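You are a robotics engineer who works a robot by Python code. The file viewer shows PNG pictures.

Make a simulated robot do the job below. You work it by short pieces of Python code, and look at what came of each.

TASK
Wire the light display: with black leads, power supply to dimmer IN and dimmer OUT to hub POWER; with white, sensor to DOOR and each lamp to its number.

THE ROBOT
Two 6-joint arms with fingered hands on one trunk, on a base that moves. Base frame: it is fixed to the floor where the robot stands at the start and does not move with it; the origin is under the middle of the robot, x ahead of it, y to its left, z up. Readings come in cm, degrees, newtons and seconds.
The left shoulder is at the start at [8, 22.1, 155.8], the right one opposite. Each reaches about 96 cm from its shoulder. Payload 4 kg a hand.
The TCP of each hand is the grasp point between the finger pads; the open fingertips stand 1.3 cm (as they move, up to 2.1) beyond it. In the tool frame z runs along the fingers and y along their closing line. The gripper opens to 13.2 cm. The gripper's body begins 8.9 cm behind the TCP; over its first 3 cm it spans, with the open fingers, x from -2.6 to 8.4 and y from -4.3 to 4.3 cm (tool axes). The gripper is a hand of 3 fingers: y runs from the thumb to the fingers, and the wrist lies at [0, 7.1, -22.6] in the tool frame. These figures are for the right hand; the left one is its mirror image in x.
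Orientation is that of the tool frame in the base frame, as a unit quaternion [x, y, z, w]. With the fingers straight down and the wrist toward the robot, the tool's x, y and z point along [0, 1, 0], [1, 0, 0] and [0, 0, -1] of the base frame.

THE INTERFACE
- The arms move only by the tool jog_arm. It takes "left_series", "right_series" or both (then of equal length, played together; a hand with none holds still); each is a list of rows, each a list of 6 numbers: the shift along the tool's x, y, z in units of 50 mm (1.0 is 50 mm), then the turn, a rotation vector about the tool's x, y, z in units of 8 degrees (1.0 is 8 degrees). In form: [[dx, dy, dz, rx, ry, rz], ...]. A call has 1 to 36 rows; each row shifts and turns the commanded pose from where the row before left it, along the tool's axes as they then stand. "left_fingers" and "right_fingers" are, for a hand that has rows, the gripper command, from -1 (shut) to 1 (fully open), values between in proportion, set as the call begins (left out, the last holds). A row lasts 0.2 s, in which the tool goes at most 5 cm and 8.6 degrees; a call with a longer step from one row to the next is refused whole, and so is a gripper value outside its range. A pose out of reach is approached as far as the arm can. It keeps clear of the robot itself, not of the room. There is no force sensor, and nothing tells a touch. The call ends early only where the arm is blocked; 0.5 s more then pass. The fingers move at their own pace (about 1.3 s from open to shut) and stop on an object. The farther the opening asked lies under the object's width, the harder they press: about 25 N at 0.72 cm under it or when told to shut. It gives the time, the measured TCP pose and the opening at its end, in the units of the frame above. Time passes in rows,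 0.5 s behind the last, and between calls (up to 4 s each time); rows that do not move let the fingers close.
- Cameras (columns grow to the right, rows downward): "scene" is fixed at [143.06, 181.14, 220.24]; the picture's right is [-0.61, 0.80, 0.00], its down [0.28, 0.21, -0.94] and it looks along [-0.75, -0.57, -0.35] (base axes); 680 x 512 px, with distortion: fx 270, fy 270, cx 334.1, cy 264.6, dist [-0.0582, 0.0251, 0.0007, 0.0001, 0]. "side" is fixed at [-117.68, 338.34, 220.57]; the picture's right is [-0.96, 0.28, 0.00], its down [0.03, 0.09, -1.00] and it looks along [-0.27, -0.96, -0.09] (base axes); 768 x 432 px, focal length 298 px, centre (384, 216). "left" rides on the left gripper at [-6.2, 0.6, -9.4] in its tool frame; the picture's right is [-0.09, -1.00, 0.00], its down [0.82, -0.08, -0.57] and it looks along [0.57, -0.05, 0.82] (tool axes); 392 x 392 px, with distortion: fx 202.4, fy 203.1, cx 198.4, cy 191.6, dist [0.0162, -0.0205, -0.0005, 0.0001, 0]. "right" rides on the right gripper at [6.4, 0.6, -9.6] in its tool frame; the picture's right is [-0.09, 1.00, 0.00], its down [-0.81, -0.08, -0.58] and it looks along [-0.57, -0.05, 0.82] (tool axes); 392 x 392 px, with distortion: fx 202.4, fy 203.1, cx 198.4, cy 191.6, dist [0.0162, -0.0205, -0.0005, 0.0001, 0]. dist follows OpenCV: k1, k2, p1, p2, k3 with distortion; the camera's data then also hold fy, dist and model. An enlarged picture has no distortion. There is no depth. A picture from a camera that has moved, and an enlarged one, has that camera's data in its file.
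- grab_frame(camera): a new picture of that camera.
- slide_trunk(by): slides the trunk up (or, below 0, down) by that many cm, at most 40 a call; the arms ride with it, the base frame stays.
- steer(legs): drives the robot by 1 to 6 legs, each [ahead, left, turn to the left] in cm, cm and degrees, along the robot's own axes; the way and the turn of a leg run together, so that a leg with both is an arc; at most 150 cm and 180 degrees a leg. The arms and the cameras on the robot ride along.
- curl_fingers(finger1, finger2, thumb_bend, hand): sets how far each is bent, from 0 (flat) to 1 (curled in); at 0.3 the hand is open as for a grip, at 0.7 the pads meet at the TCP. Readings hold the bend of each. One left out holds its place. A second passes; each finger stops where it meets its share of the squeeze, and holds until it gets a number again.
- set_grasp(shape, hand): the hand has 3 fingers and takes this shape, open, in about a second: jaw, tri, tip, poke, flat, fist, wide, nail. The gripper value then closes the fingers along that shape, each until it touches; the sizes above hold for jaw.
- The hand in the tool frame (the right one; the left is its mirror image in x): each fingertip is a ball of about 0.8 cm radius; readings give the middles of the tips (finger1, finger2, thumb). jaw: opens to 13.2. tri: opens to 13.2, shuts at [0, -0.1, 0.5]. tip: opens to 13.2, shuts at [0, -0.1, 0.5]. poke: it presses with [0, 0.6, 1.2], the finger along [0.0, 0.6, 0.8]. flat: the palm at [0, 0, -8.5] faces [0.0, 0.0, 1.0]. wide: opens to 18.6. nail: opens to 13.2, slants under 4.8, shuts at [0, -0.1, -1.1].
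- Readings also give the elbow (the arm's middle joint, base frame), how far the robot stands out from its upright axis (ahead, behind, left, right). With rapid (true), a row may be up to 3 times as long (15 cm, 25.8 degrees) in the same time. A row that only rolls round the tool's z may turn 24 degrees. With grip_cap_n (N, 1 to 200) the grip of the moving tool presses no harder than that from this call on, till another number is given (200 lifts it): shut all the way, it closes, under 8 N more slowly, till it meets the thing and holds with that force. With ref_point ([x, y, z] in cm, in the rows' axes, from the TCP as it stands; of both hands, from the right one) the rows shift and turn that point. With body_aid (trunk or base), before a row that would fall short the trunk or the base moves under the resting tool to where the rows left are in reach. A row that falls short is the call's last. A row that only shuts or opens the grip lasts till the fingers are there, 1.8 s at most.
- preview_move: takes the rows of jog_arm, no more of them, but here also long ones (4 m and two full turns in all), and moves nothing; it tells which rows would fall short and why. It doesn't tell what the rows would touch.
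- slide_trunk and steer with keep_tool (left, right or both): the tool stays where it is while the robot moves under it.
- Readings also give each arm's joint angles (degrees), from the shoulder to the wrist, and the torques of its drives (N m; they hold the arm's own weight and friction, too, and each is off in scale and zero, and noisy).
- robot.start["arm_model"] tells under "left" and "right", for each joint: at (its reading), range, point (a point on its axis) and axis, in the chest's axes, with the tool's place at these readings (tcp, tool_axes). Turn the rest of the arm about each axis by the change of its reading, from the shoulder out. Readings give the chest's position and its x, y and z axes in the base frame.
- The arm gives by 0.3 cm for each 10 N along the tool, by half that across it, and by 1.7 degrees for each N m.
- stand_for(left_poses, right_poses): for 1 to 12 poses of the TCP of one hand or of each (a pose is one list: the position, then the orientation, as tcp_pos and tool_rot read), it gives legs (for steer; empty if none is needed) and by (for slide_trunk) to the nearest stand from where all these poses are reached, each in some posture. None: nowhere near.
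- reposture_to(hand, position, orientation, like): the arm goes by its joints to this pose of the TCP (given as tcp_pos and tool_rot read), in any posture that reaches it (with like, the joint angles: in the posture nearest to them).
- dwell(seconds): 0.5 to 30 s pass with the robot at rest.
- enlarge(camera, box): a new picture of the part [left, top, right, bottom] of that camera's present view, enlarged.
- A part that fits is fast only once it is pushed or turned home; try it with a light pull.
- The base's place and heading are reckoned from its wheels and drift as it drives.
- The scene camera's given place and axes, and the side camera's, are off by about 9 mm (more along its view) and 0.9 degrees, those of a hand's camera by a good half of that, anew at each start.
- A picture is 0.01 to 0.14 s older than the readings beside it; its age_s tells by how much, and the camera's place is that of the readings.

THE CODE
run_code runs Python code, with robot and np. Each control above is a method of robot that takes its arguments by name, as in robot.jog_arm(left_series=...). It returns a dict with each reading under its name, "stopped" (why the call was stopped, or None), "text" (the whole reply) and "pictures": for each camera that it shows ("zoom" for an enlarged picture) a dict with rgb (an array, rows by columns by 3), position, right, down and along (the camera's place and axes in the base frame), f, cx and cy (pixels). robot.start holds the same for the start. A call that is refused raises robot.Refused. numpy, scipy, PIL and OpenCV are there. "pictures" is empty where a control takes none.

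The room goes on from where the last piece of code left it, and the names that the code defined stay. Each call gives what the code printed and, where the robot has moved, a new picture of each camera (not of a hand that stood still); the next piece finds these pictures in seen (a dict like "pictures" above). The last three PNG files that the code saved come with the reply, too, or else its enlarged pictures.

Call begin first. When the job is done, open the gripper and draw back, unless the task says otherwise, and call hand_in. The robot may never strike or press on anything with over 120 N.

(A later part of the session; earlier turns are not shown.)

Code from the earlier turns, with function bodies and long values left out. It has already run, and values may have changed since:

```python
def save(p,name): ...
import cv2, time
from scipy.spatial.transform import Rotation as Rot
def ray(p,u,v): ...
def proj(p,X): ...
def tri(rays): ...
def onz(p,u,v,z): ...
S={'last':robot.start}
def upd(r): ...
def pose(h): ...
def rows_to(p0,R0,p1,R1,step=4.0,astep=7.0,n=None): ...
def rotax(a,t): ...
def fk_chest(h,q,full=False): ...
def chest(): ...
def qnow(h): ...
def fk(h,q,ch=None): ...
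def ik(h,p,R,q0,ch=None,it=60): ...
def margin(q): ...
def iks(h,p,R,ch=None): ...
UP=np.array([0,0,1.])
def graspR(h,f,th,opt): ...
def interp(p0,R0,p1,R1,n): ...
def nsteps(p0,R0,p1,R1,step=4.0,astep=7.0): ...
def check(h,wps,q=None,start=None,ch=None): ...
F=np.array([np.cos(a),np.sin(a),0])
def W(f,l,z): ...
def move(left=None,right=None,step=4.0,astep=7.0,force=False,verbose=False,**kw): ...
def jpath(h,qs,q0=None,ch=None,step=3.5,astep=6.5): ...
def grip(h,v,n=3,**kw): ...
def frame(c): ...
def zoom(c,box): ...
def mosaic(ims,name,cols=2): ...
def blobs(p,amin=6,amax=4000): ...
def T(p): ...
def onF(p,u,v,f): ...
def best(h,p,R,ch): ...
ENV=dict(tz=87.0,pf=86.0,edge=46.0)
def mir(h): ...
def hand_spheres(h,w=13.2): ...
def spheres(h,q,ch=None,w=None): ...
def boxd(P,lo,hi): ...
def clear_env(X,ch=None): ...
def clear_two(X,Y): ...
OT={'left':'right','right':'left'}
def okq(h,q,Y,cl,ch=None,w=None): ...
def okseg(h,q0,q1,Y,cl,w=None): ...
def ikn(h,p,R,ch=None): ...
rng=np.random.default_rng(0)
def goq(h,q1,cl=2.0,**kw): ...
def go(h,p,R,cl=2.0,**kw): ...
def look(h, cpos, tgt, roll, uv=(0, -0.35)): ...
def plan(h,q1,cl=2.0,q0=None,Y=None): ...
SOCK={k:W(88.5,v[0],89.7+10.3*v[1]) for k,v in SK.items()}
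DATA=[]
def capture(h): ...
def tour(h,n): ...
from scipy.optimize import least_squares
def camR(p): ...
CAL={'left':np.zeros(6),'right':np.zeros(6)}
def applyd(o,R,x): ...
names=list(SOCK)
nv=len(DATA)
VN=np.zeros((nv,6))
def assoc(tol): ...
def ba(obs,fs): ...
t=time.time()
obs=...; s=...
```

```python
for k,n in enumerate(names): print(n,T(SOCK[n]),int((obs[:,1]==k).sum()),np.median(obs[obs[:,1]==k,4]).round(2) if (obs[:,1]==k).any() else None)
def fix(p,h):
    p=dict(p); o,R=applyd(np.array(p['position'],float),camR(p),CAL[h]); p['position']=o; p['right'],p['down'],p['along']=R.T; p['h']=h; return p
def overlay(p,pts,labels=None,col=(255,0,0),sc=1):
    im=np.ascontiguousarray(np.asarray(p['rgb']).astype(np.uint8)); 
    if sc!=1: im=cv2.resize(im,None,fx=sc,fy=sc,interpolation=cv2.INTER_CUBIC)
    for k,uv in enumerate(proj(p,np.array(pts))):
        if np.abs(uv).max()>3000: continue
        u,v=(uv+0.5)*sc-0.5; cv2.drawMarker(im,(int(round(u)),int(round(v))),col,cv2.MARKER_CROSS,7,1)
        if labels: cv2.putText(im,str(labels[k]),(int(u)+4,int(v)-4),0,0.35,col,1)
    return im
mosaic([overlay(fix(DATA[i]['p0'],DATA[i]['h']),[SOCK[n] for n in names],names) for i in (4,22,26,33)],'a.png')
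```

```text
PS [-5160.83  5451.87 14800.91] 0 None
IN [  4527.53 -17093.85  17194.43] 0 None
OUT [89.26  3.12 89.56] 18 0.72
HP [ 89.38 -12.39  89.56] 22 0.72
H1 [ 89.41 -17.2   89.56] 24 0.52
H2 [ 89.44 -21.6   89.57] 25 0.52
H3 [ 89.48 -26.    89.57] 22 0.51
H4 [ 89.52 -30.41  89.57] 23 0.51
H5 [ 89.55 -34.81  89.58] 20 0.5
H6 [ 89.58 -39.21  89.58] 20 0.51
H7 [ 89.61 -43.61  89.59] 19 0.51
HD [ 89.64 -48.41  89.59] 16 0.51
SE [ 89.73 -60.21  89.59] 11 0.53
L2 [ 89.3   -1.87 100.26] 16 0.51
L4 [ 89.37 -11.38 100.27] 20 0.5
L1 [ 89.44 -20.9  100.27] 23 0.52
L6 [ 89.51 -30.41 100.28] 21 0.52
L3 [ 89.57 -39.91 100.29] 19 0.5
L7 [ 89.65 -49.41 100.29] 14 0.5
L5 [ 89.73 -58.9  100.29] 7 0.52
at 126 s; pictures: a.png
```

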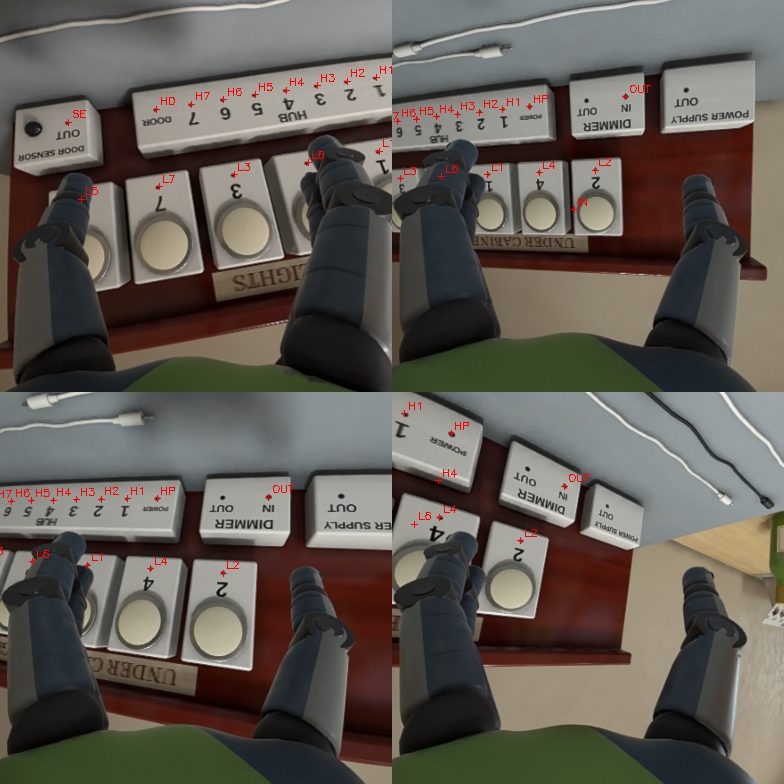

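```python
SOCK['IN']=SOCK['OUT'].copy()
pp=fix(DATA[26]['p0'],'left')
SOCK['OUT']=onF(pp,222,105,89.28); SOCK['PS']=onF(pp,343,104,89.2); print(T(SOCK['OUT']),T(SOCK['PS']))
for tol,fs in ((0.6,5),(0.2,2)):
    obs=assoc(tol); s=ba(obs,fs)
print(CAL,VN.std(0)); print('sd',np.sqrt(np.diag(np.linalg.inv(s.jac.T@s.jac)))[:15])
P=np.array([SOCK[n] for n in names]); c0=P.mean(0); u,sv,vt=np.linalg.svd(P-c0); n_=vt[2]*np.sign(vt[2]@F); print(sv,n_)
a=np.arctan2(n_[1],n_[0]); print(np.degrees(a)); F=np.array([np.cos(a),np.sin(a),0]); L=np.array([-np.sin(a),np.cos(a),0])
for k,n in enumerate(names): print(n,T(SOCK[n]),int((obs[:,1]==k).sum()))
mosaic([overlay(fix(DATA[i]['p0'],DATA[i]['h']),[SOCK[n] for n in names],names) for i in (22,26)],'a.png')
```

```text
[89.28 -2.92 89.53] [89.2  11.88 89.58]
370 median res 0.1669858013528714 90% 0.3491257256355183
370 median res 0.16726844373901292 90% 0.33008280990813244
{'left': array([ 0.46,  0.11, -1.52, -0.5 , -0.13,  0.13]), 'right': array([ 0.18,  0.21, -0.47, -0.04, -0.03, -0.32])} [0.05 0.06 0.05 0.07 0.07 0.08]
sd [0.03 0.04 0.06 0.05 0.05 0.06 0.02 0.03 0.07 0.04 0.04 0.06 0.06 0.05 0.05]
[89.44 22.61  0.02] [ 0.93 -0.36  0.  ]
-21.2725955381593
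PS [89.28 10.96 89.55] 11
IN [89.28  2.46 89.55] 18
OUT [89.28 -3.55 89.56] 19
HP [ 89.28 -13.06  89.56] 22
H1 [ 89.28 -17.86  89.56] 24
H2 [ 89.28 -22.27  89.57] 25
H3 [ 89.28 -26.67  89.57] 22
H4 [ 89.29 -31.08  89.57] 23
H5 [ 89.29 -35.48  89.58] 20
H6 [ 89.29 -39.88  89.58] 20
H7 [ 89.28 -44.28  89.59] 19
HD [ 89.28 -49.08  89.59] 16
SE [ 89.28 -60.88  89.59] 11
L2 [ 89.29  -2.54 100.26] 16
L4 [ 89.28 -12.05 100.27] 20
L1 [ 89.28 -21.56 100.27] 23
L6 [ 89.28 -31.07 100.28] 21
L3 [ 89.27 -40.57 100.29] 19
L7 [ 89.28 -50.08 100.29] 14
L5 [ 89.29 -59.57 100.29] 7
at 126 s; pictures: a.png
```

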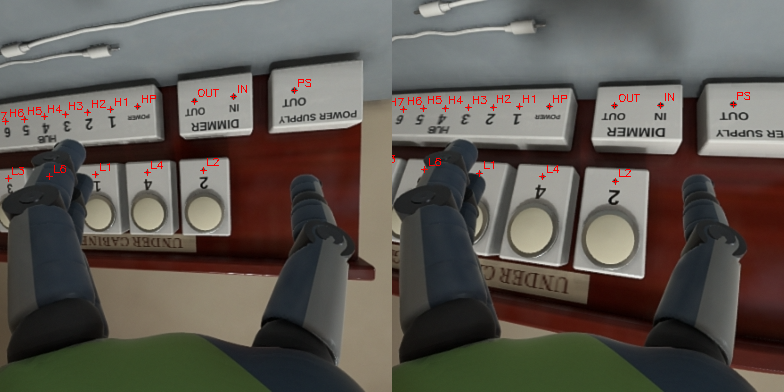

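```python
ENV.update(pf=88.3,tz=86.0,edge=47)
def cframe(h): return fix(frame(h),h)
def czoom(h,box): return fix(zoom(h,box),h)
def tiles(h,n=3,rows=None):
    s=392/n; return [czoom(h,[max(0,j*s-3),max(0,i*s-3),min(392,(j+1)*s+3),min(392,(i+1)*s+3)]) for i in (rows or range(n)) for j in range(n)]
def ortho(ps,f0,f1,l0,l1,z,res=0.1):
    # image: up = +F, left = +L
    fs=np.arange(f1,f0,-res); ls=np.arange(l1,l0,-res); FF,LL=np.meshgrid(fs,ls,indexing='ij')
    X=FF[...,None]*F+LL[...,None]*L+z*UP; out=np.zeros(X.shape,np.uint8)
    for p in ps:
        c=(X-p['position'])@camR(p); x=c[...,0]/c[...,2]; y=c[...,1]/c[...,2]
        if 'dist' in p:
            k1,k2,p1,p2,_=p['dist']; r2=x*x+y*y; g=1+k1*r2+k2*r2*r2; x,y=x*g+2*p1*x*y+p2*(r2+2*x*x),y*g+p1*(r2+2*y*y)+2*p2*x*y
        u=(p['f']*x+p['cx']).astype(np.float32); v=(p.get('fy',p['f'])*y+p['cy']).astype(np.float32); H,Wd=p['rgb'].shape[:2]
        m=(c[...,2]>0)&(u>=0)&(u<=Wd-1)&(v>=0)&(v<=H-1)
        out[m]=cv2.remap(np.asarray(p['rgb']).astype(np.uint8),u,v,cv2.INTER_LINEAR)[m]
    return out
def grid(im,f1,l1,res,step=5):
    im=im.copy()
    for f in np.arange(np.floor(f1/step)*step,f1-im.shape[0]*res,-step):
        y=int(round((f1-f)/res)); cv2.line(im,(0,y),(8,y),(255,255,0),1); cv2.putText(im,'%g'%f,(10,y+4),0,0.35,(255,255,0),1)
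    for l in np.arange(np.floor(l1/step)*step,l1-im.shape[1]*res,-step):
        x=int(round((l1-l)/res)); cv2.line(im,(x,0),(x,8),(255,255,0),1); cv2.putText(im,'%g'%l,(x-8,20),0,0.35,(255,255,0),1)
    return im
for h,l in (('left',12),('right',-48)):
    for f,z in ((70,116),(74,114),(76,112)):
        try: go(h,W(f,l,z),graspR(h,F,40,'B'),1.0); print(h,f,z); break
        except RuntimeError as e: print(h,e)
TL=tiles('left',rows=[0,1]); TR=tiles('right',rows=[0,1])
mosaic([grid(ortho(t,44,92,-85,45,86.0,0.1),92,45,0.1) for t in (TL,TR)],'a.png',1)
```

```text
left 70 116
right 70 116
at 141 s; pictures: scene, right, left, side, a.png
```

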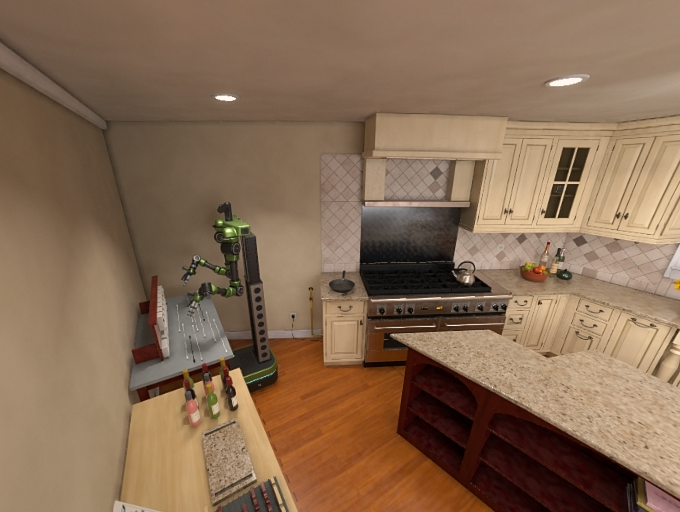

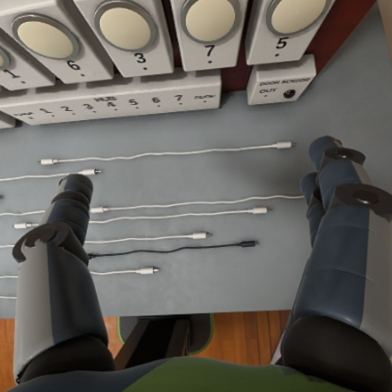

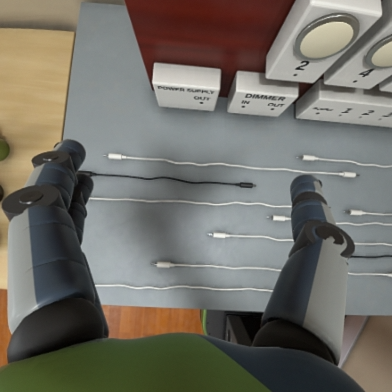

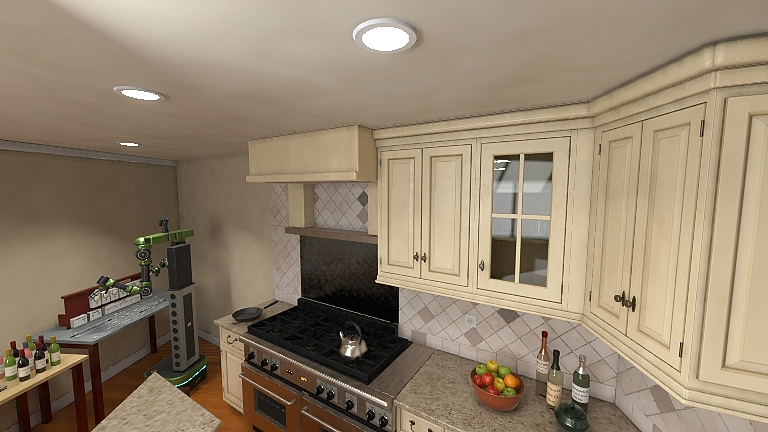

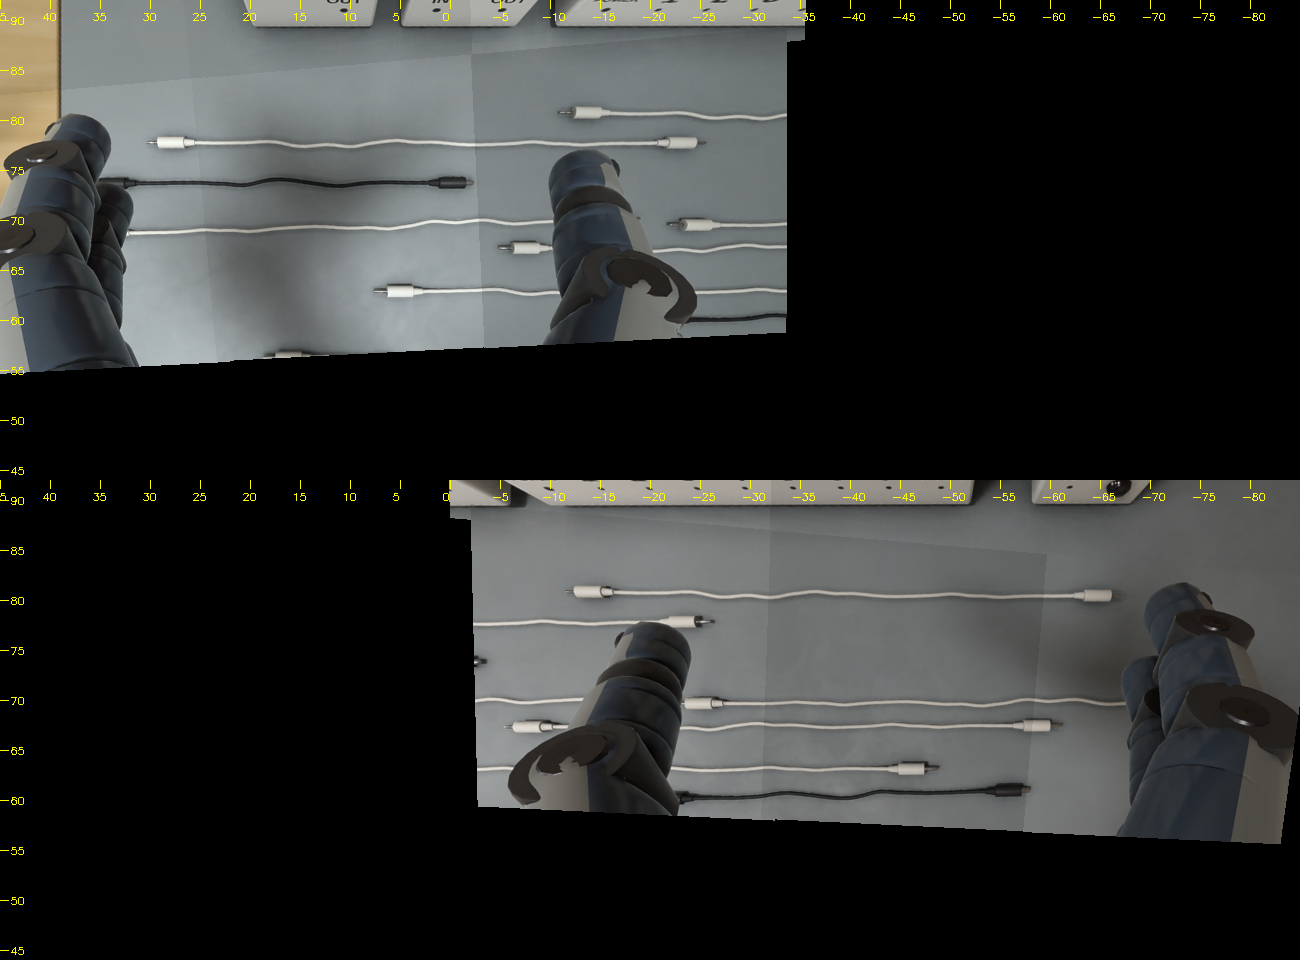

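```python
def zat(h,X,half,p0=None):
    p0=p0 or cframe(h); uv=proj(p0,X)[0]; d=(X-p0['position'])@p0['along']; s=max(p0['f']*half/d,12)
    u=np.clip(uv[0],s,392-s); v=np.clip(uv[1],s,392-s); return czoom(h,[u-s,v-s,u+s,v+s])
X=W(80.8,-13.8,85.45)
za=zat('left',X,4); zb=zat('right',X,4)
mosaic([grid(ortho([z],78,84,-19,-9,85.45,0.0125),84,-9,0.0125,1) for z in (za,zb)],'a.png',1)
```

```text
at 141 s; pictures: a.png
```

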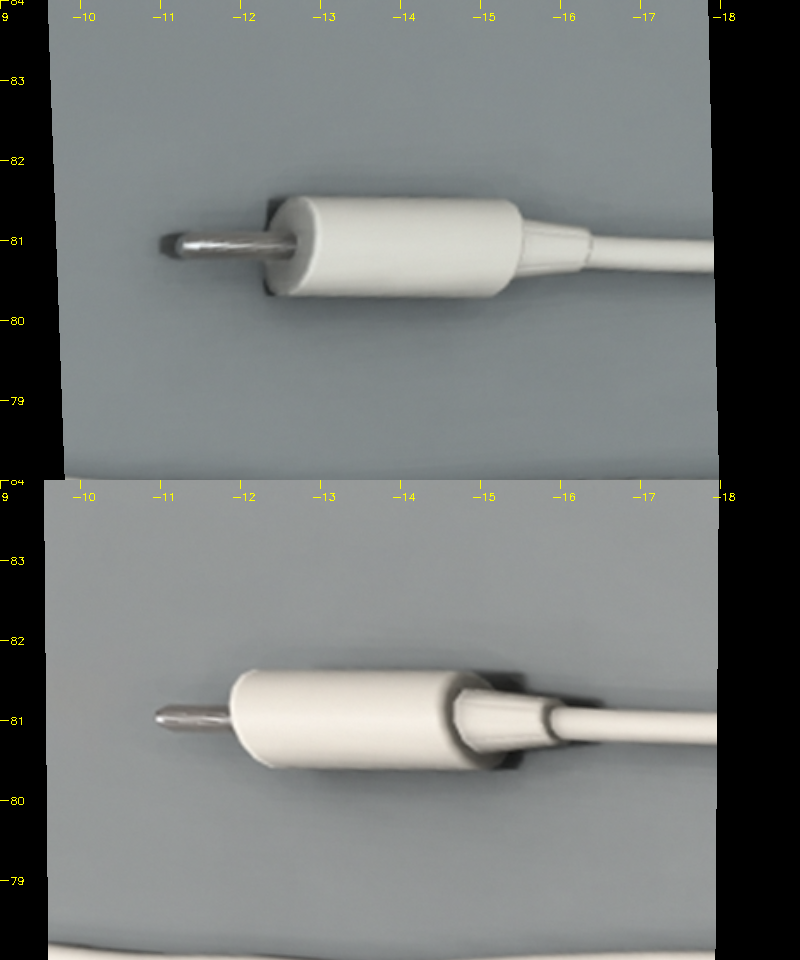

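```python
ENV['tz']=85.3
def findlook(h,cp,tg,cl=2.0,uv=(0,-0.35),rolls=range(-180,180,15),Y=None):
    if Y is None: Y=spheres(OT[h],qnow(OT[h]))
    out=[]
    for roll in rolls:
        p,R=look(h,cp,tg,roll,uv); q=ikn(h,p,R)
        if q is not None and margin(q)>4 and q[4]<-15 and okq(h,q,Y,cl): out.append((np.abs(q-qnow(h)).max(),roll,p,R,q))
    return sorted(out,key=lambda t:t[0])
go('right',W(68,-35,97),graspR('right',L,0,'A'),1.0); grip('right',-0.82)
c=findlook('left',W(68,-3,100),W(68,-35,100)); print([(int(x[0]),x[1]) for x in c])
go('left',c[0][2],c[0][3],1.0)
def planeview(ps,O,ex,ey,x0,x1,y0,y1,res):
    xs=np.arange(x0,x1,res); ys=np.arange(y0,y1,res); YY,XX=np.meshgrid(ys,xs,indexing='ij')
    X=O+XX[...,None]*ex+YY[...,None]*ey; out=np.zeros(X.shape,np.uint8)
    for p in ps:
        c=(X-p['position'])@camR(p); x=c[...,0]/c[...,2]; y=c[...,1]/c[...,2]
        if 'dist' in p:
            k1,k2,p1,p2,_=p['dist']; r2=x*x+y*y; g=1+k1*r2+k2*r2*r2; x,y=x*g+2*p1*x*y+p2*(r2+2*x*x),y*g+p1*(r2+2*y*y)+2*p2*x*y
        u=(p['f']*x+p['cx']).astype(np.float32); v=(p.get('fy',p['f'])*y+p['cy']).astype(np.float32); H,Wd=p['rgb'].shape[:2]
        m=(c[...,2]>0)&(u>=0)&(u<=Wd-1)&(v>=0)&(v<=H-1)
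        out[m]=cv2.remap(np.asarray(p['rgb']).astype(np.uint8),u,v,cv2.INTER_LINEAR)[m]
    return out
def ticks(im,x0,y0,res,step=1,full=False):
    im=np.ascontiguousarray(im).copy(); H,Wd=im.shape[:2]
    for x in np.arange(np.ceil(x0/step)*step,x0+Wd*res,step):
        u=int(round((x-x0)/res)); cv2.line(im,(u,0),(u,6),(255,255,0),1); cv2.putText(im,'%g'%round(x,2),(u-6,17),0,0.33,(255,255,0),1)
        if full:
            for y in np.arange(np.ceil(y0/step)*step,y0+H*res,step): cv2.circle(im,(u,int(round((y-y0)/res))),1,(255,0,0),-1)
    for y in np.arange(np.ceil(y0/step)*step,y0+H*res,step):
        v=int(round((y-y0)/res)); cv2.line(im,(0,v),(6,v),(255,255,0),1); cv2.putText(im,'%g'%round(y,2),(8,v+4),0,0.33,(255,255,0),1)
    return im
ims=[]
for sh in ('jaw','nail'):
    upd(robot.set_grasp(shape=sh,hand='right')); r=grip('right',-0.82); print(r['right_width'],r['right_fingertips'])
    P,R=pose('right'); z=zat('left',P-2*R[:,2],7)
    ims.append(ticks(planeview([z],P,R[:,1],R[:,2],-7,7,-8,3,0.025),-7,-8,0.025,1,True))
mosaic(ims,'a.png')
```

```text
[(56, -135), (56, -150), (61, -120), (69, -105), (75, -165), (95, -180), (183, 75), (189, 90), (196, 105), (205, 120), (216, 135), (229, 150)]
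1.16 [[1.21, 1.3, 0.53], [-1.2, 1.36, 0.54], [0.02, -1.37, 0.41]]
1.19 [[1.23, 1.3, -1.13], [-1.23, 1.28, -1.1], [-0.04, -1.4, -1.26]]
at 166 s; pictures: scene, right, left, side, a.png
```

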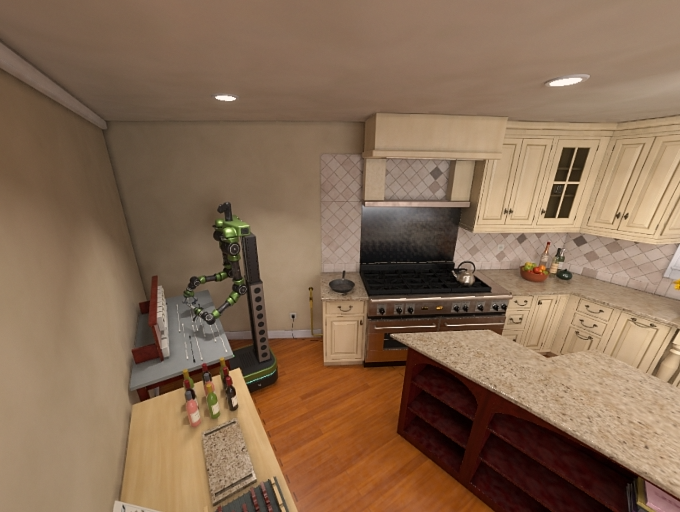

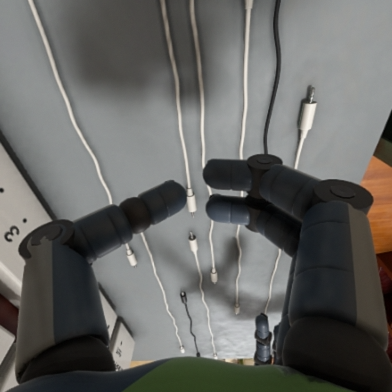

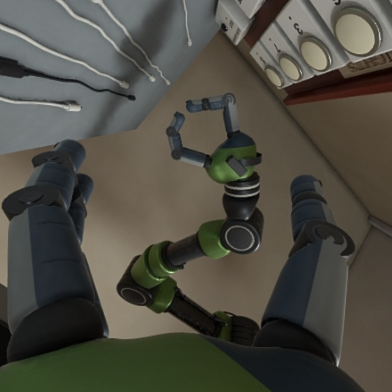

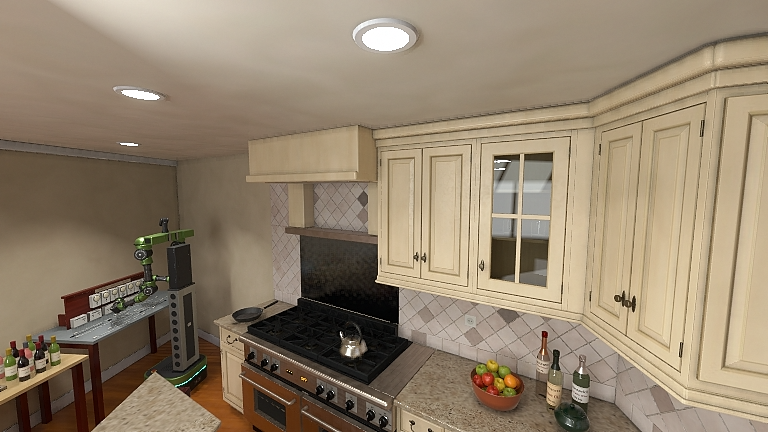

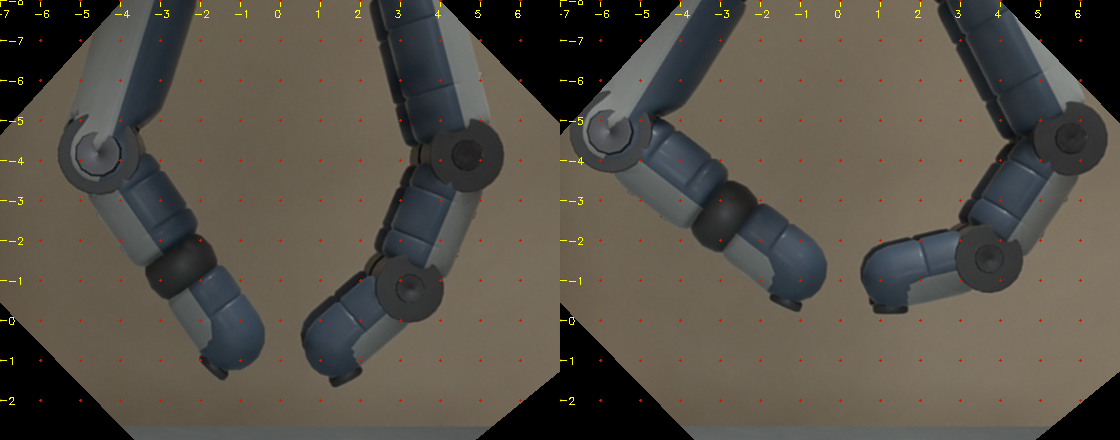

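```python
upd(robot.set_grasp(shape='jaw',hand='right')); grip('right',-0.82)
c,C=chest(); print(T(c))
for cz in (156,151,146,141):
    ch=(np.r_[c[:2],cz],C)
    def bm(h,p,R):
        q=ikn(h,p,R,ch); return (int(margin(q)),int(q[4])) if q is not None else None
    print(cz,'pick',bm('left',W(73.8,0.5,86.3),graspR('left',-L,12,'A')),'pickL',bm('left',W(75,27,86.3),graspR('left',L,12,'A')),
      'ins',[bm('left',SOCK[k]-2.1*F,graspR('left',F,12,'A')) for k in ('PS','IN','OUT','HP','H2','H4')],[bm('right',SOCK[k]-2.1*F,graspR('right',F,12,'A')) for k in ('H4','H6','HD','SE')])
go('right',W(70,-35,95),graspR('right',F,12,'A'),1.0)
P,R=pose('right'); tl=tiles('left')
im=ticks(planeview(tl,P,F,-UP,-16,10,-30,4,0.05),-16,-30,0.05,2,True)
mosaic([im],'a.png',1)
```

```text
[ 23.39 -22.72 155.9 ]
156 pick (8, -42) pickL None ins [(47, -67), (41, -73), (37, -77), (35, -79), None, None] [(26, -77), (38, -76), (43, -71), (44, -62)]
151 pick (4, -50) pickL (8, -106) ins [(40, -74), (33, -81), (30, -84), (26, -88), (26, -88), None] [(26, -88), (29, -85), (35, -79), (44, -70)]
146 pick (1, -58) pickL (-1, -116) ins [(33, -81), (27, -87), (23, -91), (18, -96), (17, -97), (13, -88)] [(19, -95), (23, -91), (28, -86), (37, -77)]
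141 pick (-1, -66) pickL (-9, -124) ins [(27, -87), (21, -93), (17, -97), (12, -102), (10, -104), (13, -101)] [(13, -101), (16, -98), (22, -92), (30, -84)]
at 174 s; pictures: scene, right, side, a.png
```

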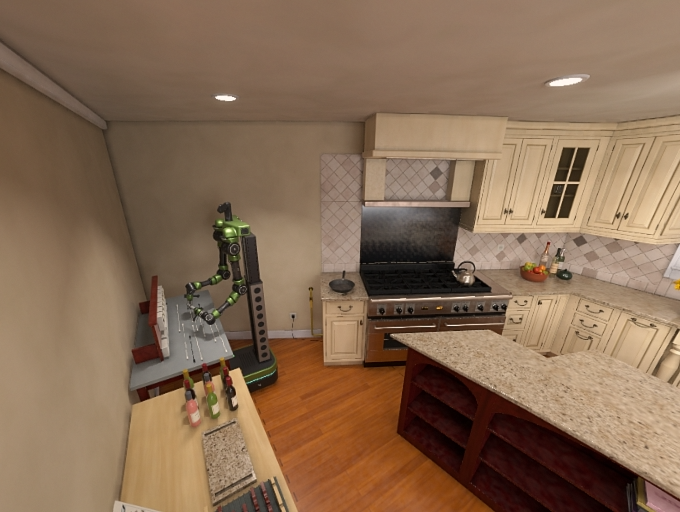

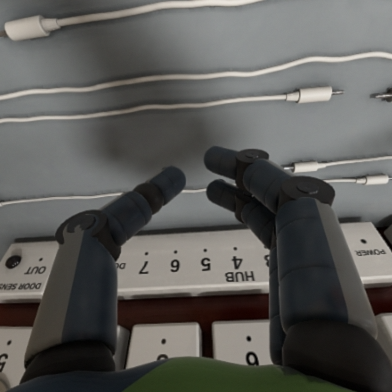

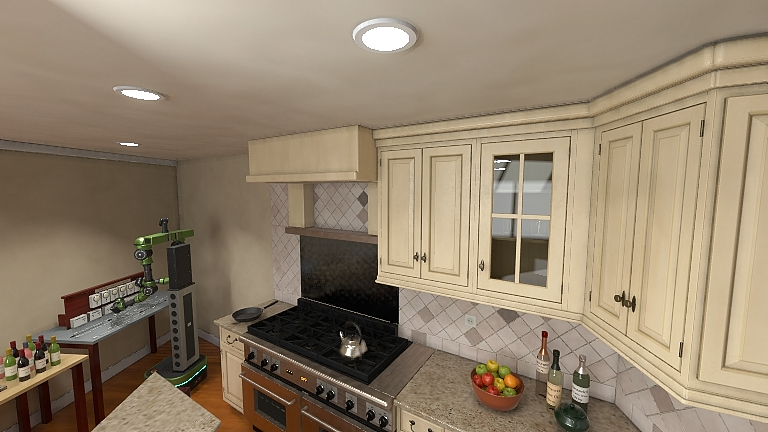

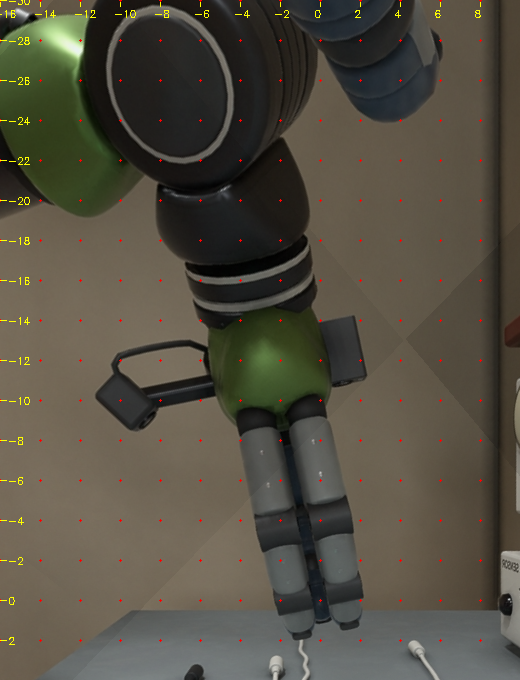

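```python
upd(robot.slide_trunk(by=-3))
grip('right',1)
go('left',W(73.8,1.5,94),graspR('left',-L,15,'A'),1.0); grip('left',-0.6)
c=findlook('right',W(72,-27,99),W(73.8,0,87),cl=2.0,uv=(0,-0.25)); print([(int(x[0]),x[1]) for x in c])
go('right',c[0][2],c[0][3],1.0)
X=W(73.8,-0.5,85.7)
za=zat('left',X,3.2); zb=zat('right',X,3.2)
mosaic([za,zb,grid(ortho([za],71.5,76,-4,4,85.7,0.02),76,4,0.02,1),grid(ortho([zb],71.5,76,-4,4,85.7,0.02),76,4,0.02,1)],'a.png')
```

```text
[(59, -135), (61, -120), (64, -150), (64, -105), (75, -165), (91, -180), (157, 135), (159, 120), (162, 105), (197, 150)]
at 186 s; pictures: scene, right, left, side, a.png
```

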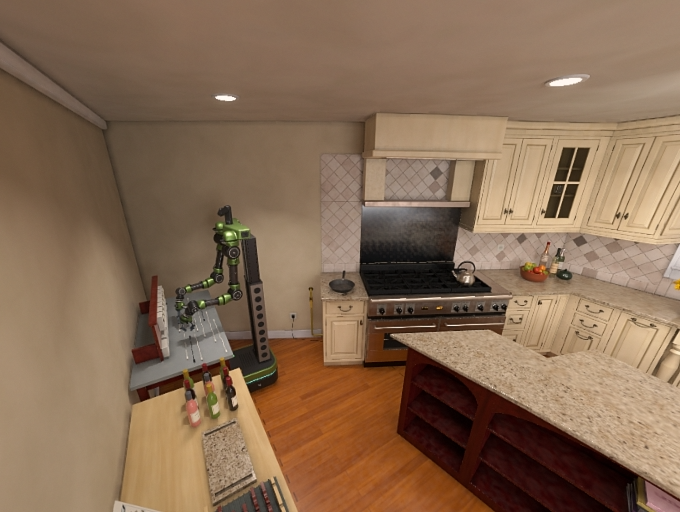

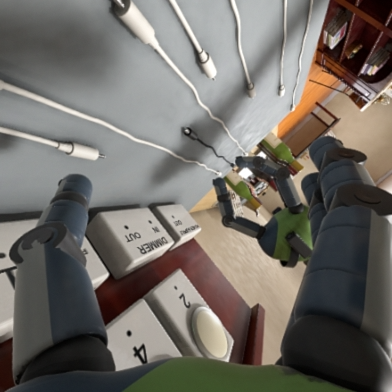

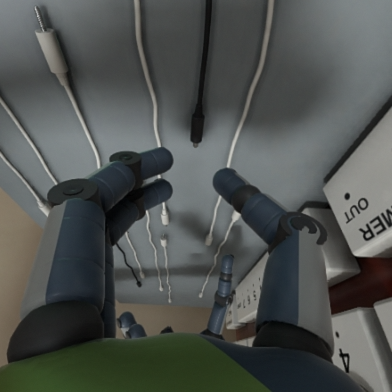

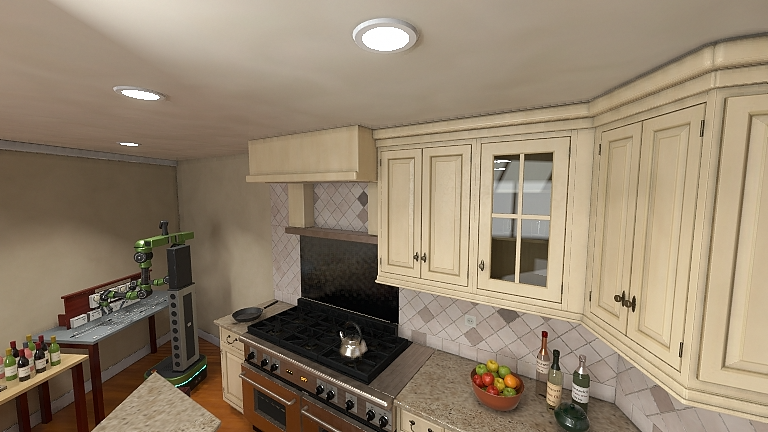

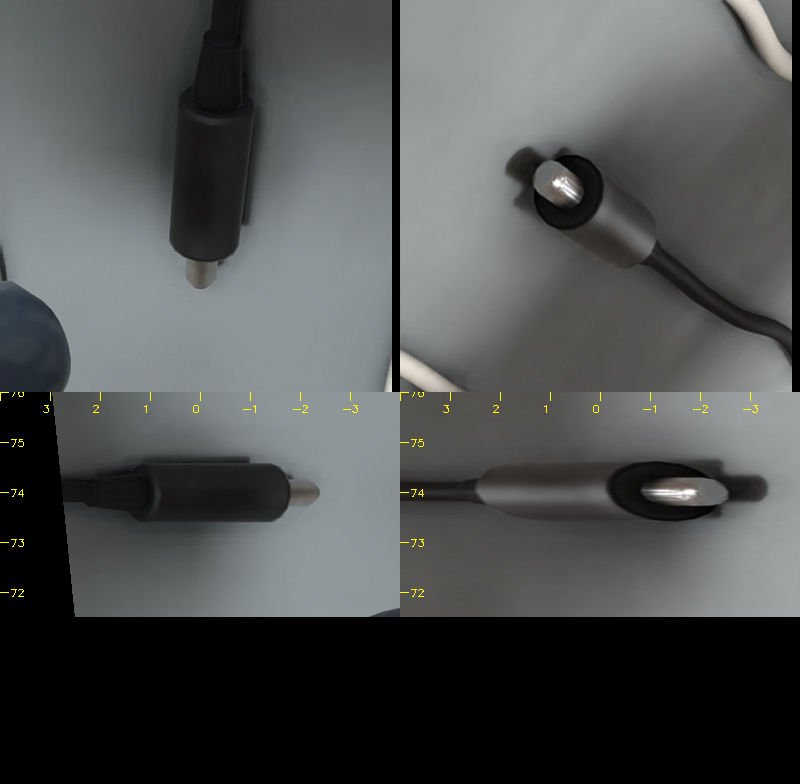

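```python
from scipy.ndimage import map_coordinates
PROF={'w':[[(-1.40,0.07),(-1.22,0.175),(0,0.175)],[(0,0.54),(0.06,0.6),(2.54,0.6),(2.6,0.54)],[(2.6,0.37),(3.6,0.27)]],
      'b':[[(-1.0,0.13),(-0.78,0.275),(0,0.275)],[(0,0.54),(0.06,0.6),(2.54,0.6),(2.6,0.54)],[(2.6,0.37),(3.6,0.27)]]}
PIN={'w':1.4,'b':1.0}
def basis(d):
    d=d/np.linalg.norm(d); l=np.cross(UP,d); l/=np.linalg.norm(l); return np.stack([d,l,np.cross(d,l)],1)
def pj(p,X):
    c=(X-p['position'])@np.stack([p['right'],p['down'],p['along']],1); return c[...,:2]/c[...,2:]*p['f']+np.array([p['cx'],p['cy']])
def capsules(h,PR=None):
    P,R=PR or pose(h); ft=np.array(S['last'][h+'_fingertips']); C=[]
    for t in ft[:2]:
        a_=t+np.array([0,1.8,-1.28]); b_=t+np.array([0,3.1,-4.5]); c_=np.array([t[0],2.6,-9.5]); C+=[(t,a_,0.9),(a_,b_,0.98),(b_,c_,1.05)]
    t=ft[2]; a_=t+np.array([0,-3.2,-4.5]); C+=[(t,a_,0.95),(a_,np.array([0,-2.5,-9.5]),1.1)]
    return [(P+R@a_,P+R@b_,r_) for a_,b_,r_ in C]
def occluded(o,X,caps):
    m=np.zeros(len(X),bool); v=X-o; dist=np.linalg.norm(v,axis=1); v=v/dist[:,None]
    for a_,b_,r_ in caps:
        for t in np.linspace(0,1,8):
            c=a_+(b_-a_)*t-o; al=v@c; pe=np.sqrt(np.maximum(c@c-al*al,0)); m|=(pe<r_)&(al-np.sqrt(np.maximum(r_*r_-pe*pe,0))<dist+0.1)
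    return m
PHI=np.linspace(0,2*np.pi,72,endpoint=False)
def outline(p,X0,d,kind,sp=0.05):
    B=basis(d); hulls=[]; out=[]
    for prof in PROF[kind]:
        M=np.vstack([np.stack([-s*np.ones(72),r*np.cos(PHI),r*np.sin(PHI)],1) for s,r in prof]); uv=pj(p,X0+M@B.T)
        idx=cv2.convexHull(uv.astype(np.float32),returnPoints=False)[:,0]; hulls.append((M[idx],uv[idx]))
    step=sp*p['f']/np.linalg.norm(X0-p['position'])
    for k,(M,uv) in enumerate(hulls):
        M2=np.vstack([M,M[:1]]); u2=np.vstack([uv,uv[:1]]); s=np.r_[0,np.cumsum(np.linalg.norm(np.diff(u2,axis=0),axis=1))]; t=np.arange(0,s[-1],step)
        Ms=np.stack([np.interp(t,s,M2[:,j]) for j in range(3)],1); us=np.stack([np.interp(t,s,u2[:,j]) for j in range(2)],1)
        tg=np.roll(us,-1,0)-np.roll(us,1,0); n=np.stack([tg[:,1],-tg[:,0]],1); n/=np.linalg.norm(n,axis=1,keepdims=True)+1e-9
        if np.mean(np.sum(n*(us-us.mean(0)),1))<0: n=-n
        keep=np.ones(len(t),bool); behind=(p['position']-X0)@d<0
        for j,(_,uo) in enumerate(hulls):
            if j==k: continue
            ins=np.array([cv2.pointPolygonTest(uo.astype(np.float32),(float(a),float(b)),True)>-1.0 for a,b in us])
            if k==1 and ((behind and j==0) or (not behind and j==2)): continue
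            keep&=~ins
        if k==2: keep&=Ms[:,0]>-3.5
        out.append((Ms[keep],n[keep],np.full(keep.sum(),k)))
    M=np.vstack([o[0] for o in out]); n=np.vstack([o[1] for o in out]); part=np.concatenate([o[2] for o in out])
    X=X0+M@B.T; uv=pj(p,X); H,Wd=p['rgb'].shape[:2]
    ok=(uv[:,0]>3)&(uv[:,0]<Wd-4)&(uv[:,1]>3)&(uv[:,1]<H-4)&~occluded(p['position'],X,p.get('caps',[]))
    return M[ok],n[ok],part[ok]
def grads(p,sig):
    key=('g',round(sig,2))
    if key not in p:
        g=np.log(cv2.GaussianBlur(np.asarray(p['rgb']).astype(np.float32).mean(2),(0,0),0.8)+25)
        gx=cv2.Sobel(g,cv2.CV_32F,1,0)/8; gy=cv2.Sobel(g,cv2.CV_32F,0,1)/8
        if sig>0:
            J=[cv2.GaussianBlur(a,(0,0),sig) for a in (gx,gy)]; gx,gy=[a*np.sqrt(1+sig*sig/2) for a in J]
        p[key]=(gx,gy)
    return p[key]
def unpack(X0,d,x):
    B=basis(d); x=np.atleast_2d(x); X=X0+x[:,:3]@B.T
    Rm=Rot.from_rotvec(np.radians(x[:,3:4]*B[:,2]-x[:,4:5]*B[:,1])).as_matrix()
    return X,Rm@B
def fitplug(ps,X0,d,kind,sd=(0.3,0.3,0.3,6,6),iters=14,N=500,pol=0,sat=0.04):
    X0=np.array(X0,float); d=np.array(d,float)/np.linalg.norm(d); sd=np.array(sd,float); free=sd>0; Cv=np.diag(sd**2)
    for it in range(iters):
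        ols=[outline(p,X0,d,kind) for p in ps]
        x=rng.multivariate_normal(np.zeros(5),Cv,N if it>1 else 3*N); x[0]=0; x[:,~free]=0
        X,Bs=unpack(X0+0,d,x); Xc=X+np.einsum('nij,j->ni',Bs,[1.3,0,0])-1.3*d   # rotate about body middle
        sc=np.zeros(len(x)); tot=0; spread=np.sqrt(max(np.linalg.eigvalsh(Cv[:3,:3])[1],1e-6))
        for p,(M,n,part) in zip(ps,ols):
            if len(M)==0: continue
            sig=float(np.clip(0.25*spread*p['f']/np.linalg.norm(X0-p['position']),0,4)); sig=0 if sig<0.7 else round(sig)
            gx,gy=grads(p,sig); uv=pj(p,Xc[:,None]+np.einsum('nij,mj->nmi',Bs,M)).astype(np.float32)
            g=cv2.remap(gx,uv[...,0],uv[...,1],cv2.INTER_LINEAR)*n[:,0]+cv2.remap(gy,uv[...,0],uv[...,1],cv2.INTER_LINEAR)*n[:,1]
            g0=np.abs(g)
            if pol: g0=np.where(part>0,np.maximum(-pol*g,0.25*g0),g0)
            w=np.array([1.3,1,0.5])[part]; sc+=(g0/(g0+sat)*w).sum(1); tot+=w.sum()
        o=np.argsort(-sc)[:max(12,len(x)//25)]; wt=np.log(len(o)+1)-np.log(np.arange(1,len(o)+1)); wt/=wt.sum()
        m=wt@x[o]; dx=x[o]-m; Cv=0.75*(dx.T*wt)@dx*1.5+0.25*Cv*0.7+np.outer(m,m)*0.15
        X,Bs=unpack(X0,d,m); X0=X[0]+1.3*(Bs[0][:,0]-d); d=Bs[0][:,0]
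    return X0,d,sc.max()/tot
def drawplug(p,X0,d,kind,col=(255,0,0),sc=1,gain=None):
    im=np.asarray(p['rgb']).astype(np.float32)
    if gain is None: gain=0.7 if kind=='b' else 1
    im=np.ascontiguousarray((255*(im/255)**gain).astype(np.uint8))
    if sc!=1: im=cv2.resize(im,None,fx=sc,fy=sc,interpolation=cv2.INTER_CUBIC)
    M,n,part=outline(p,X0,d,kind,0.08)
    for u,v in (pj(p,X0+M@basis(d).T)+0.5)*sc-0.5: im[int(round(v)),int(round(u))]=col; im[int(round(v)),min(int(round(u))+1,im.shape[1]-1)]=col
    return im
def ang(d): t=T(d); return np.array([np.degrees(np.arctan2(t[1],t[0])),np.degrees(np.arcsin(t[2]))])
t=time.time()
for ps in ([za],[zb],[za,zb]):
    X0,d,s=fitplug(ps,W(74,-1.4,85.65),-L,'b',sd=(0.25,0.2,0.2,3,3),pol=-1); print(T(X0),ang(d),s)
print(time.time()-t)
mosaic([drawplug(z,X0,d,'b',sc=1.5) for z in (za,zb)],'a.png')
```

```text
[74.   -1.09 86.02] [-90.96  -4.47] 0.6220183316969944
[74.09 -0.46 85.23] [-89.73  -1.23] 0.6241010561818777
[74.02 -1.36 85.72] [-89.85   0.66] 0.551214993643101
1.663435935974121
at 186 s; pictures: a.png
```

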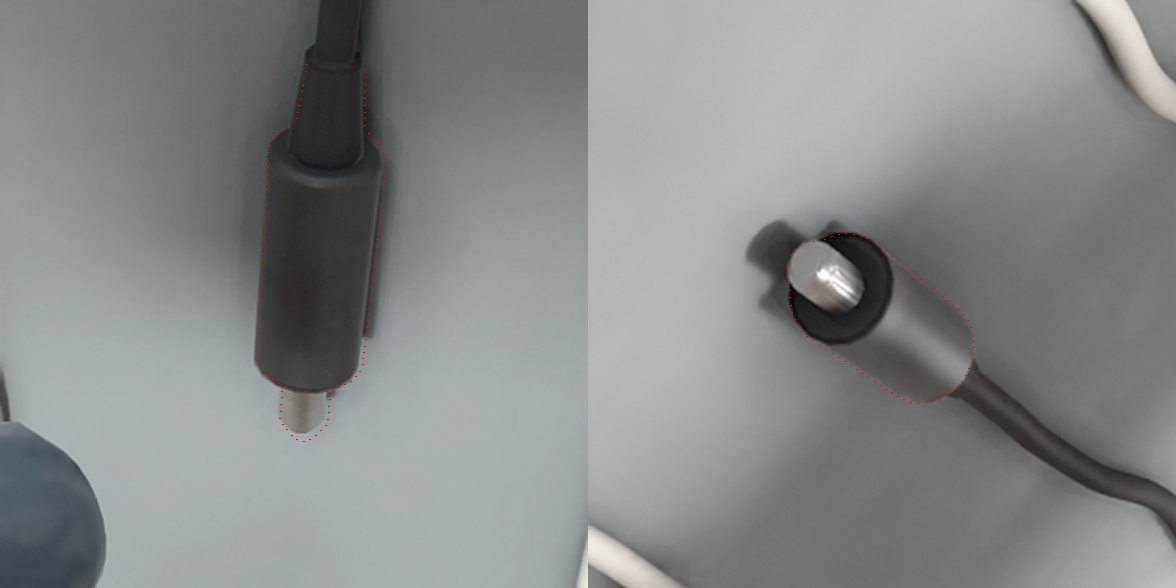

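```python
pl0=cframe('left')
Xw=onz(pl0,50,52,85.65); print(T(Xw))
zw=zat('left',Xw,3.0,pl0)
za=zat('left',W(74,-0.2,85.65),2.6,pl0)
f0,l0=T(Xw)[:2]
def gam(im,g=0.6): return (255*(im/255.)**g).astype(np.uint8)
i1=ticks(gam(planeview([za],W(74.0,0,85.65),-L,-F,-3,3,-1.2,1.2,0.006)),-3,-1.2,0.006,0.5)
i2=ticks(planeview([zw],W(f0,l0,85.65),-L,-F,-3,3,-1.2,1.2,0.006),-3,-1.2,0.006,0.5)
print(T(za['position']))
mosaic([i1,i2],'a.png',1)
```

```text
[62.83  5.09 85.65]
[ 73.67  10.96 102.44]
at 186 s; pictures: a.png
```

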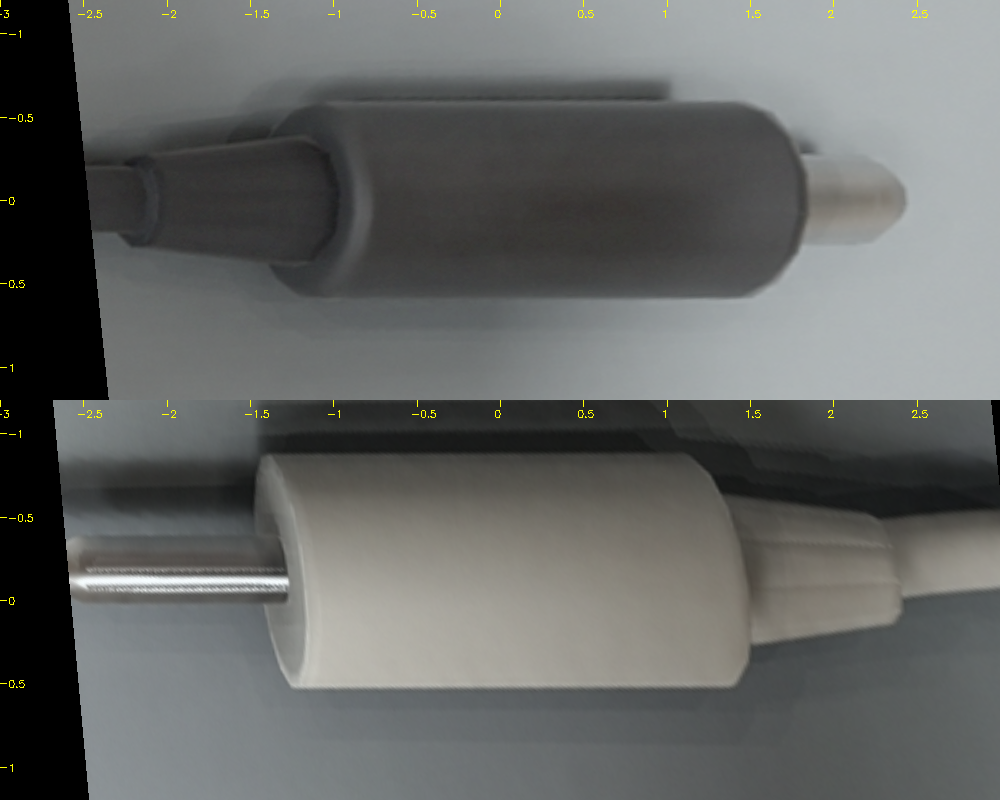

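```python
BODY=[(0,0.54),(0.05,0.59),(2.55,0.59),(2.6,0.54)]; BOOT=[(2.6,0.37),(3.6,0.27)]
PROF={'w':[[(-1.40,0.07),(-1.24,0.172),(0,0.172)],BODY,BOOT],'b':[[(-0.95,0.1),(-0.75,0.268),(0,0.268)],BODY,BOOT]}
PIN={'w':1.4,'b':0.95}
ZT=85.07
def balls(h,w=1.1):
    s=-1 if h=='right' else 1; y=w/2+0.8
    return np.array([[1.2*s,y,0.52],[-1.2*s,y,0.52],[0,-y,0.41]])   # front, rear, thumb
def grasp_pose(h,X0,d,th=15,sf=0.95,hz=0.85,yaw=0,roll=None):
    d=np.array(d,float); d[2]=0; d/=np.linalg.norm(d); R=rotax(UP,np.radians(yaw))@graspR(h,d,th,'A'); b=balls(h)
    if roll is None:
        rs=np.linspace(-25,25,501); e=[abs(((rotax(d,np.radians(r))@R)@(b[1]-b[2]))[2]) for r in rs]; roll=rs[int(np.argmin(e))]
    R=rotax(d,np.radians(roll))@R; Bw=b@R.T; l=np.cross(UP,d)
    mid=(Bw[2]+(Bw[0]+Bw[1])/2)/2; sg=np.sign((Bw[0]-Bw[2])@l)
    p=X0+d*(-sf-Bw[0]@d)+l*(-mid@l-0.1*sg); p[2]=ZT+hz-min(Bw[1,2],Bw[2,2])
    return p,R
def tipsw(h):
    P,R=pose(h); ft=np.array(S['last'][h+'_fingertips'])
    if h=='right': ft=ft[[1,0,2]]
    else: ft=ft[[1,0,2]]
    return P+ft@R.T
X0,d,s=fitplug([za],W(74,-1.42,85.66),-L,'b',sd=(0.15,0.1,0,2,0),pol=-1); print(T(X0),ang(d),s)
pg,Rg=grasp_pose('left',X0,d)
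print(T(pg),T(pg+balls('left')@Rg.T),check('left',[(pg+3*UP,Rg),(pg,Rg)]))
grip('left',-0.66)
r=move(left=[(pg+3*UP,Rg)]); r=move(left=[(pg+0.5*UP,Rg)],step=1)
print(T(tipsw('left')),r['left_fingertips'],r['left_width'])
def views(X,half=3.2):
    out=[]
    for h in ('left','right'):
        z=zat(h,X,half); z['caps']=capsules('left')+capsules('right'); out.append(z)
    return out
vs=views(X0-1.3*d); mosaic([drawplug(z,X0,d,'b') for z in vs],'a.png')
```

```text
[74.   -1.42 85.66] [-90.06   0.  ] 0.6147545059301777
[74.17  0.83 86.52] [[72.81 -0.46 86.53]
 [72.72  1.85 85.92]
 [75.45  0.72 85.92]] {'margin': 1.1, 'jump': np.float64(6.4), 'err': np.float64(0.0), 'q5': np.float64(57.0), 'q': array([ 11.7,   3.3,  81.9,  20.3, -57. , 168.9])}
[[72.46 -0.23 87.03]
 [72.24  2.11 86.44]
 [76.18  0.95 86.24]] [[-1.25, 1.95, 0.48], [1.17, 1.83, 0.47], [-0.02, -1.97, 0.36]] 2.21
at 190 s; pictures: scene, left, side, a.png
```

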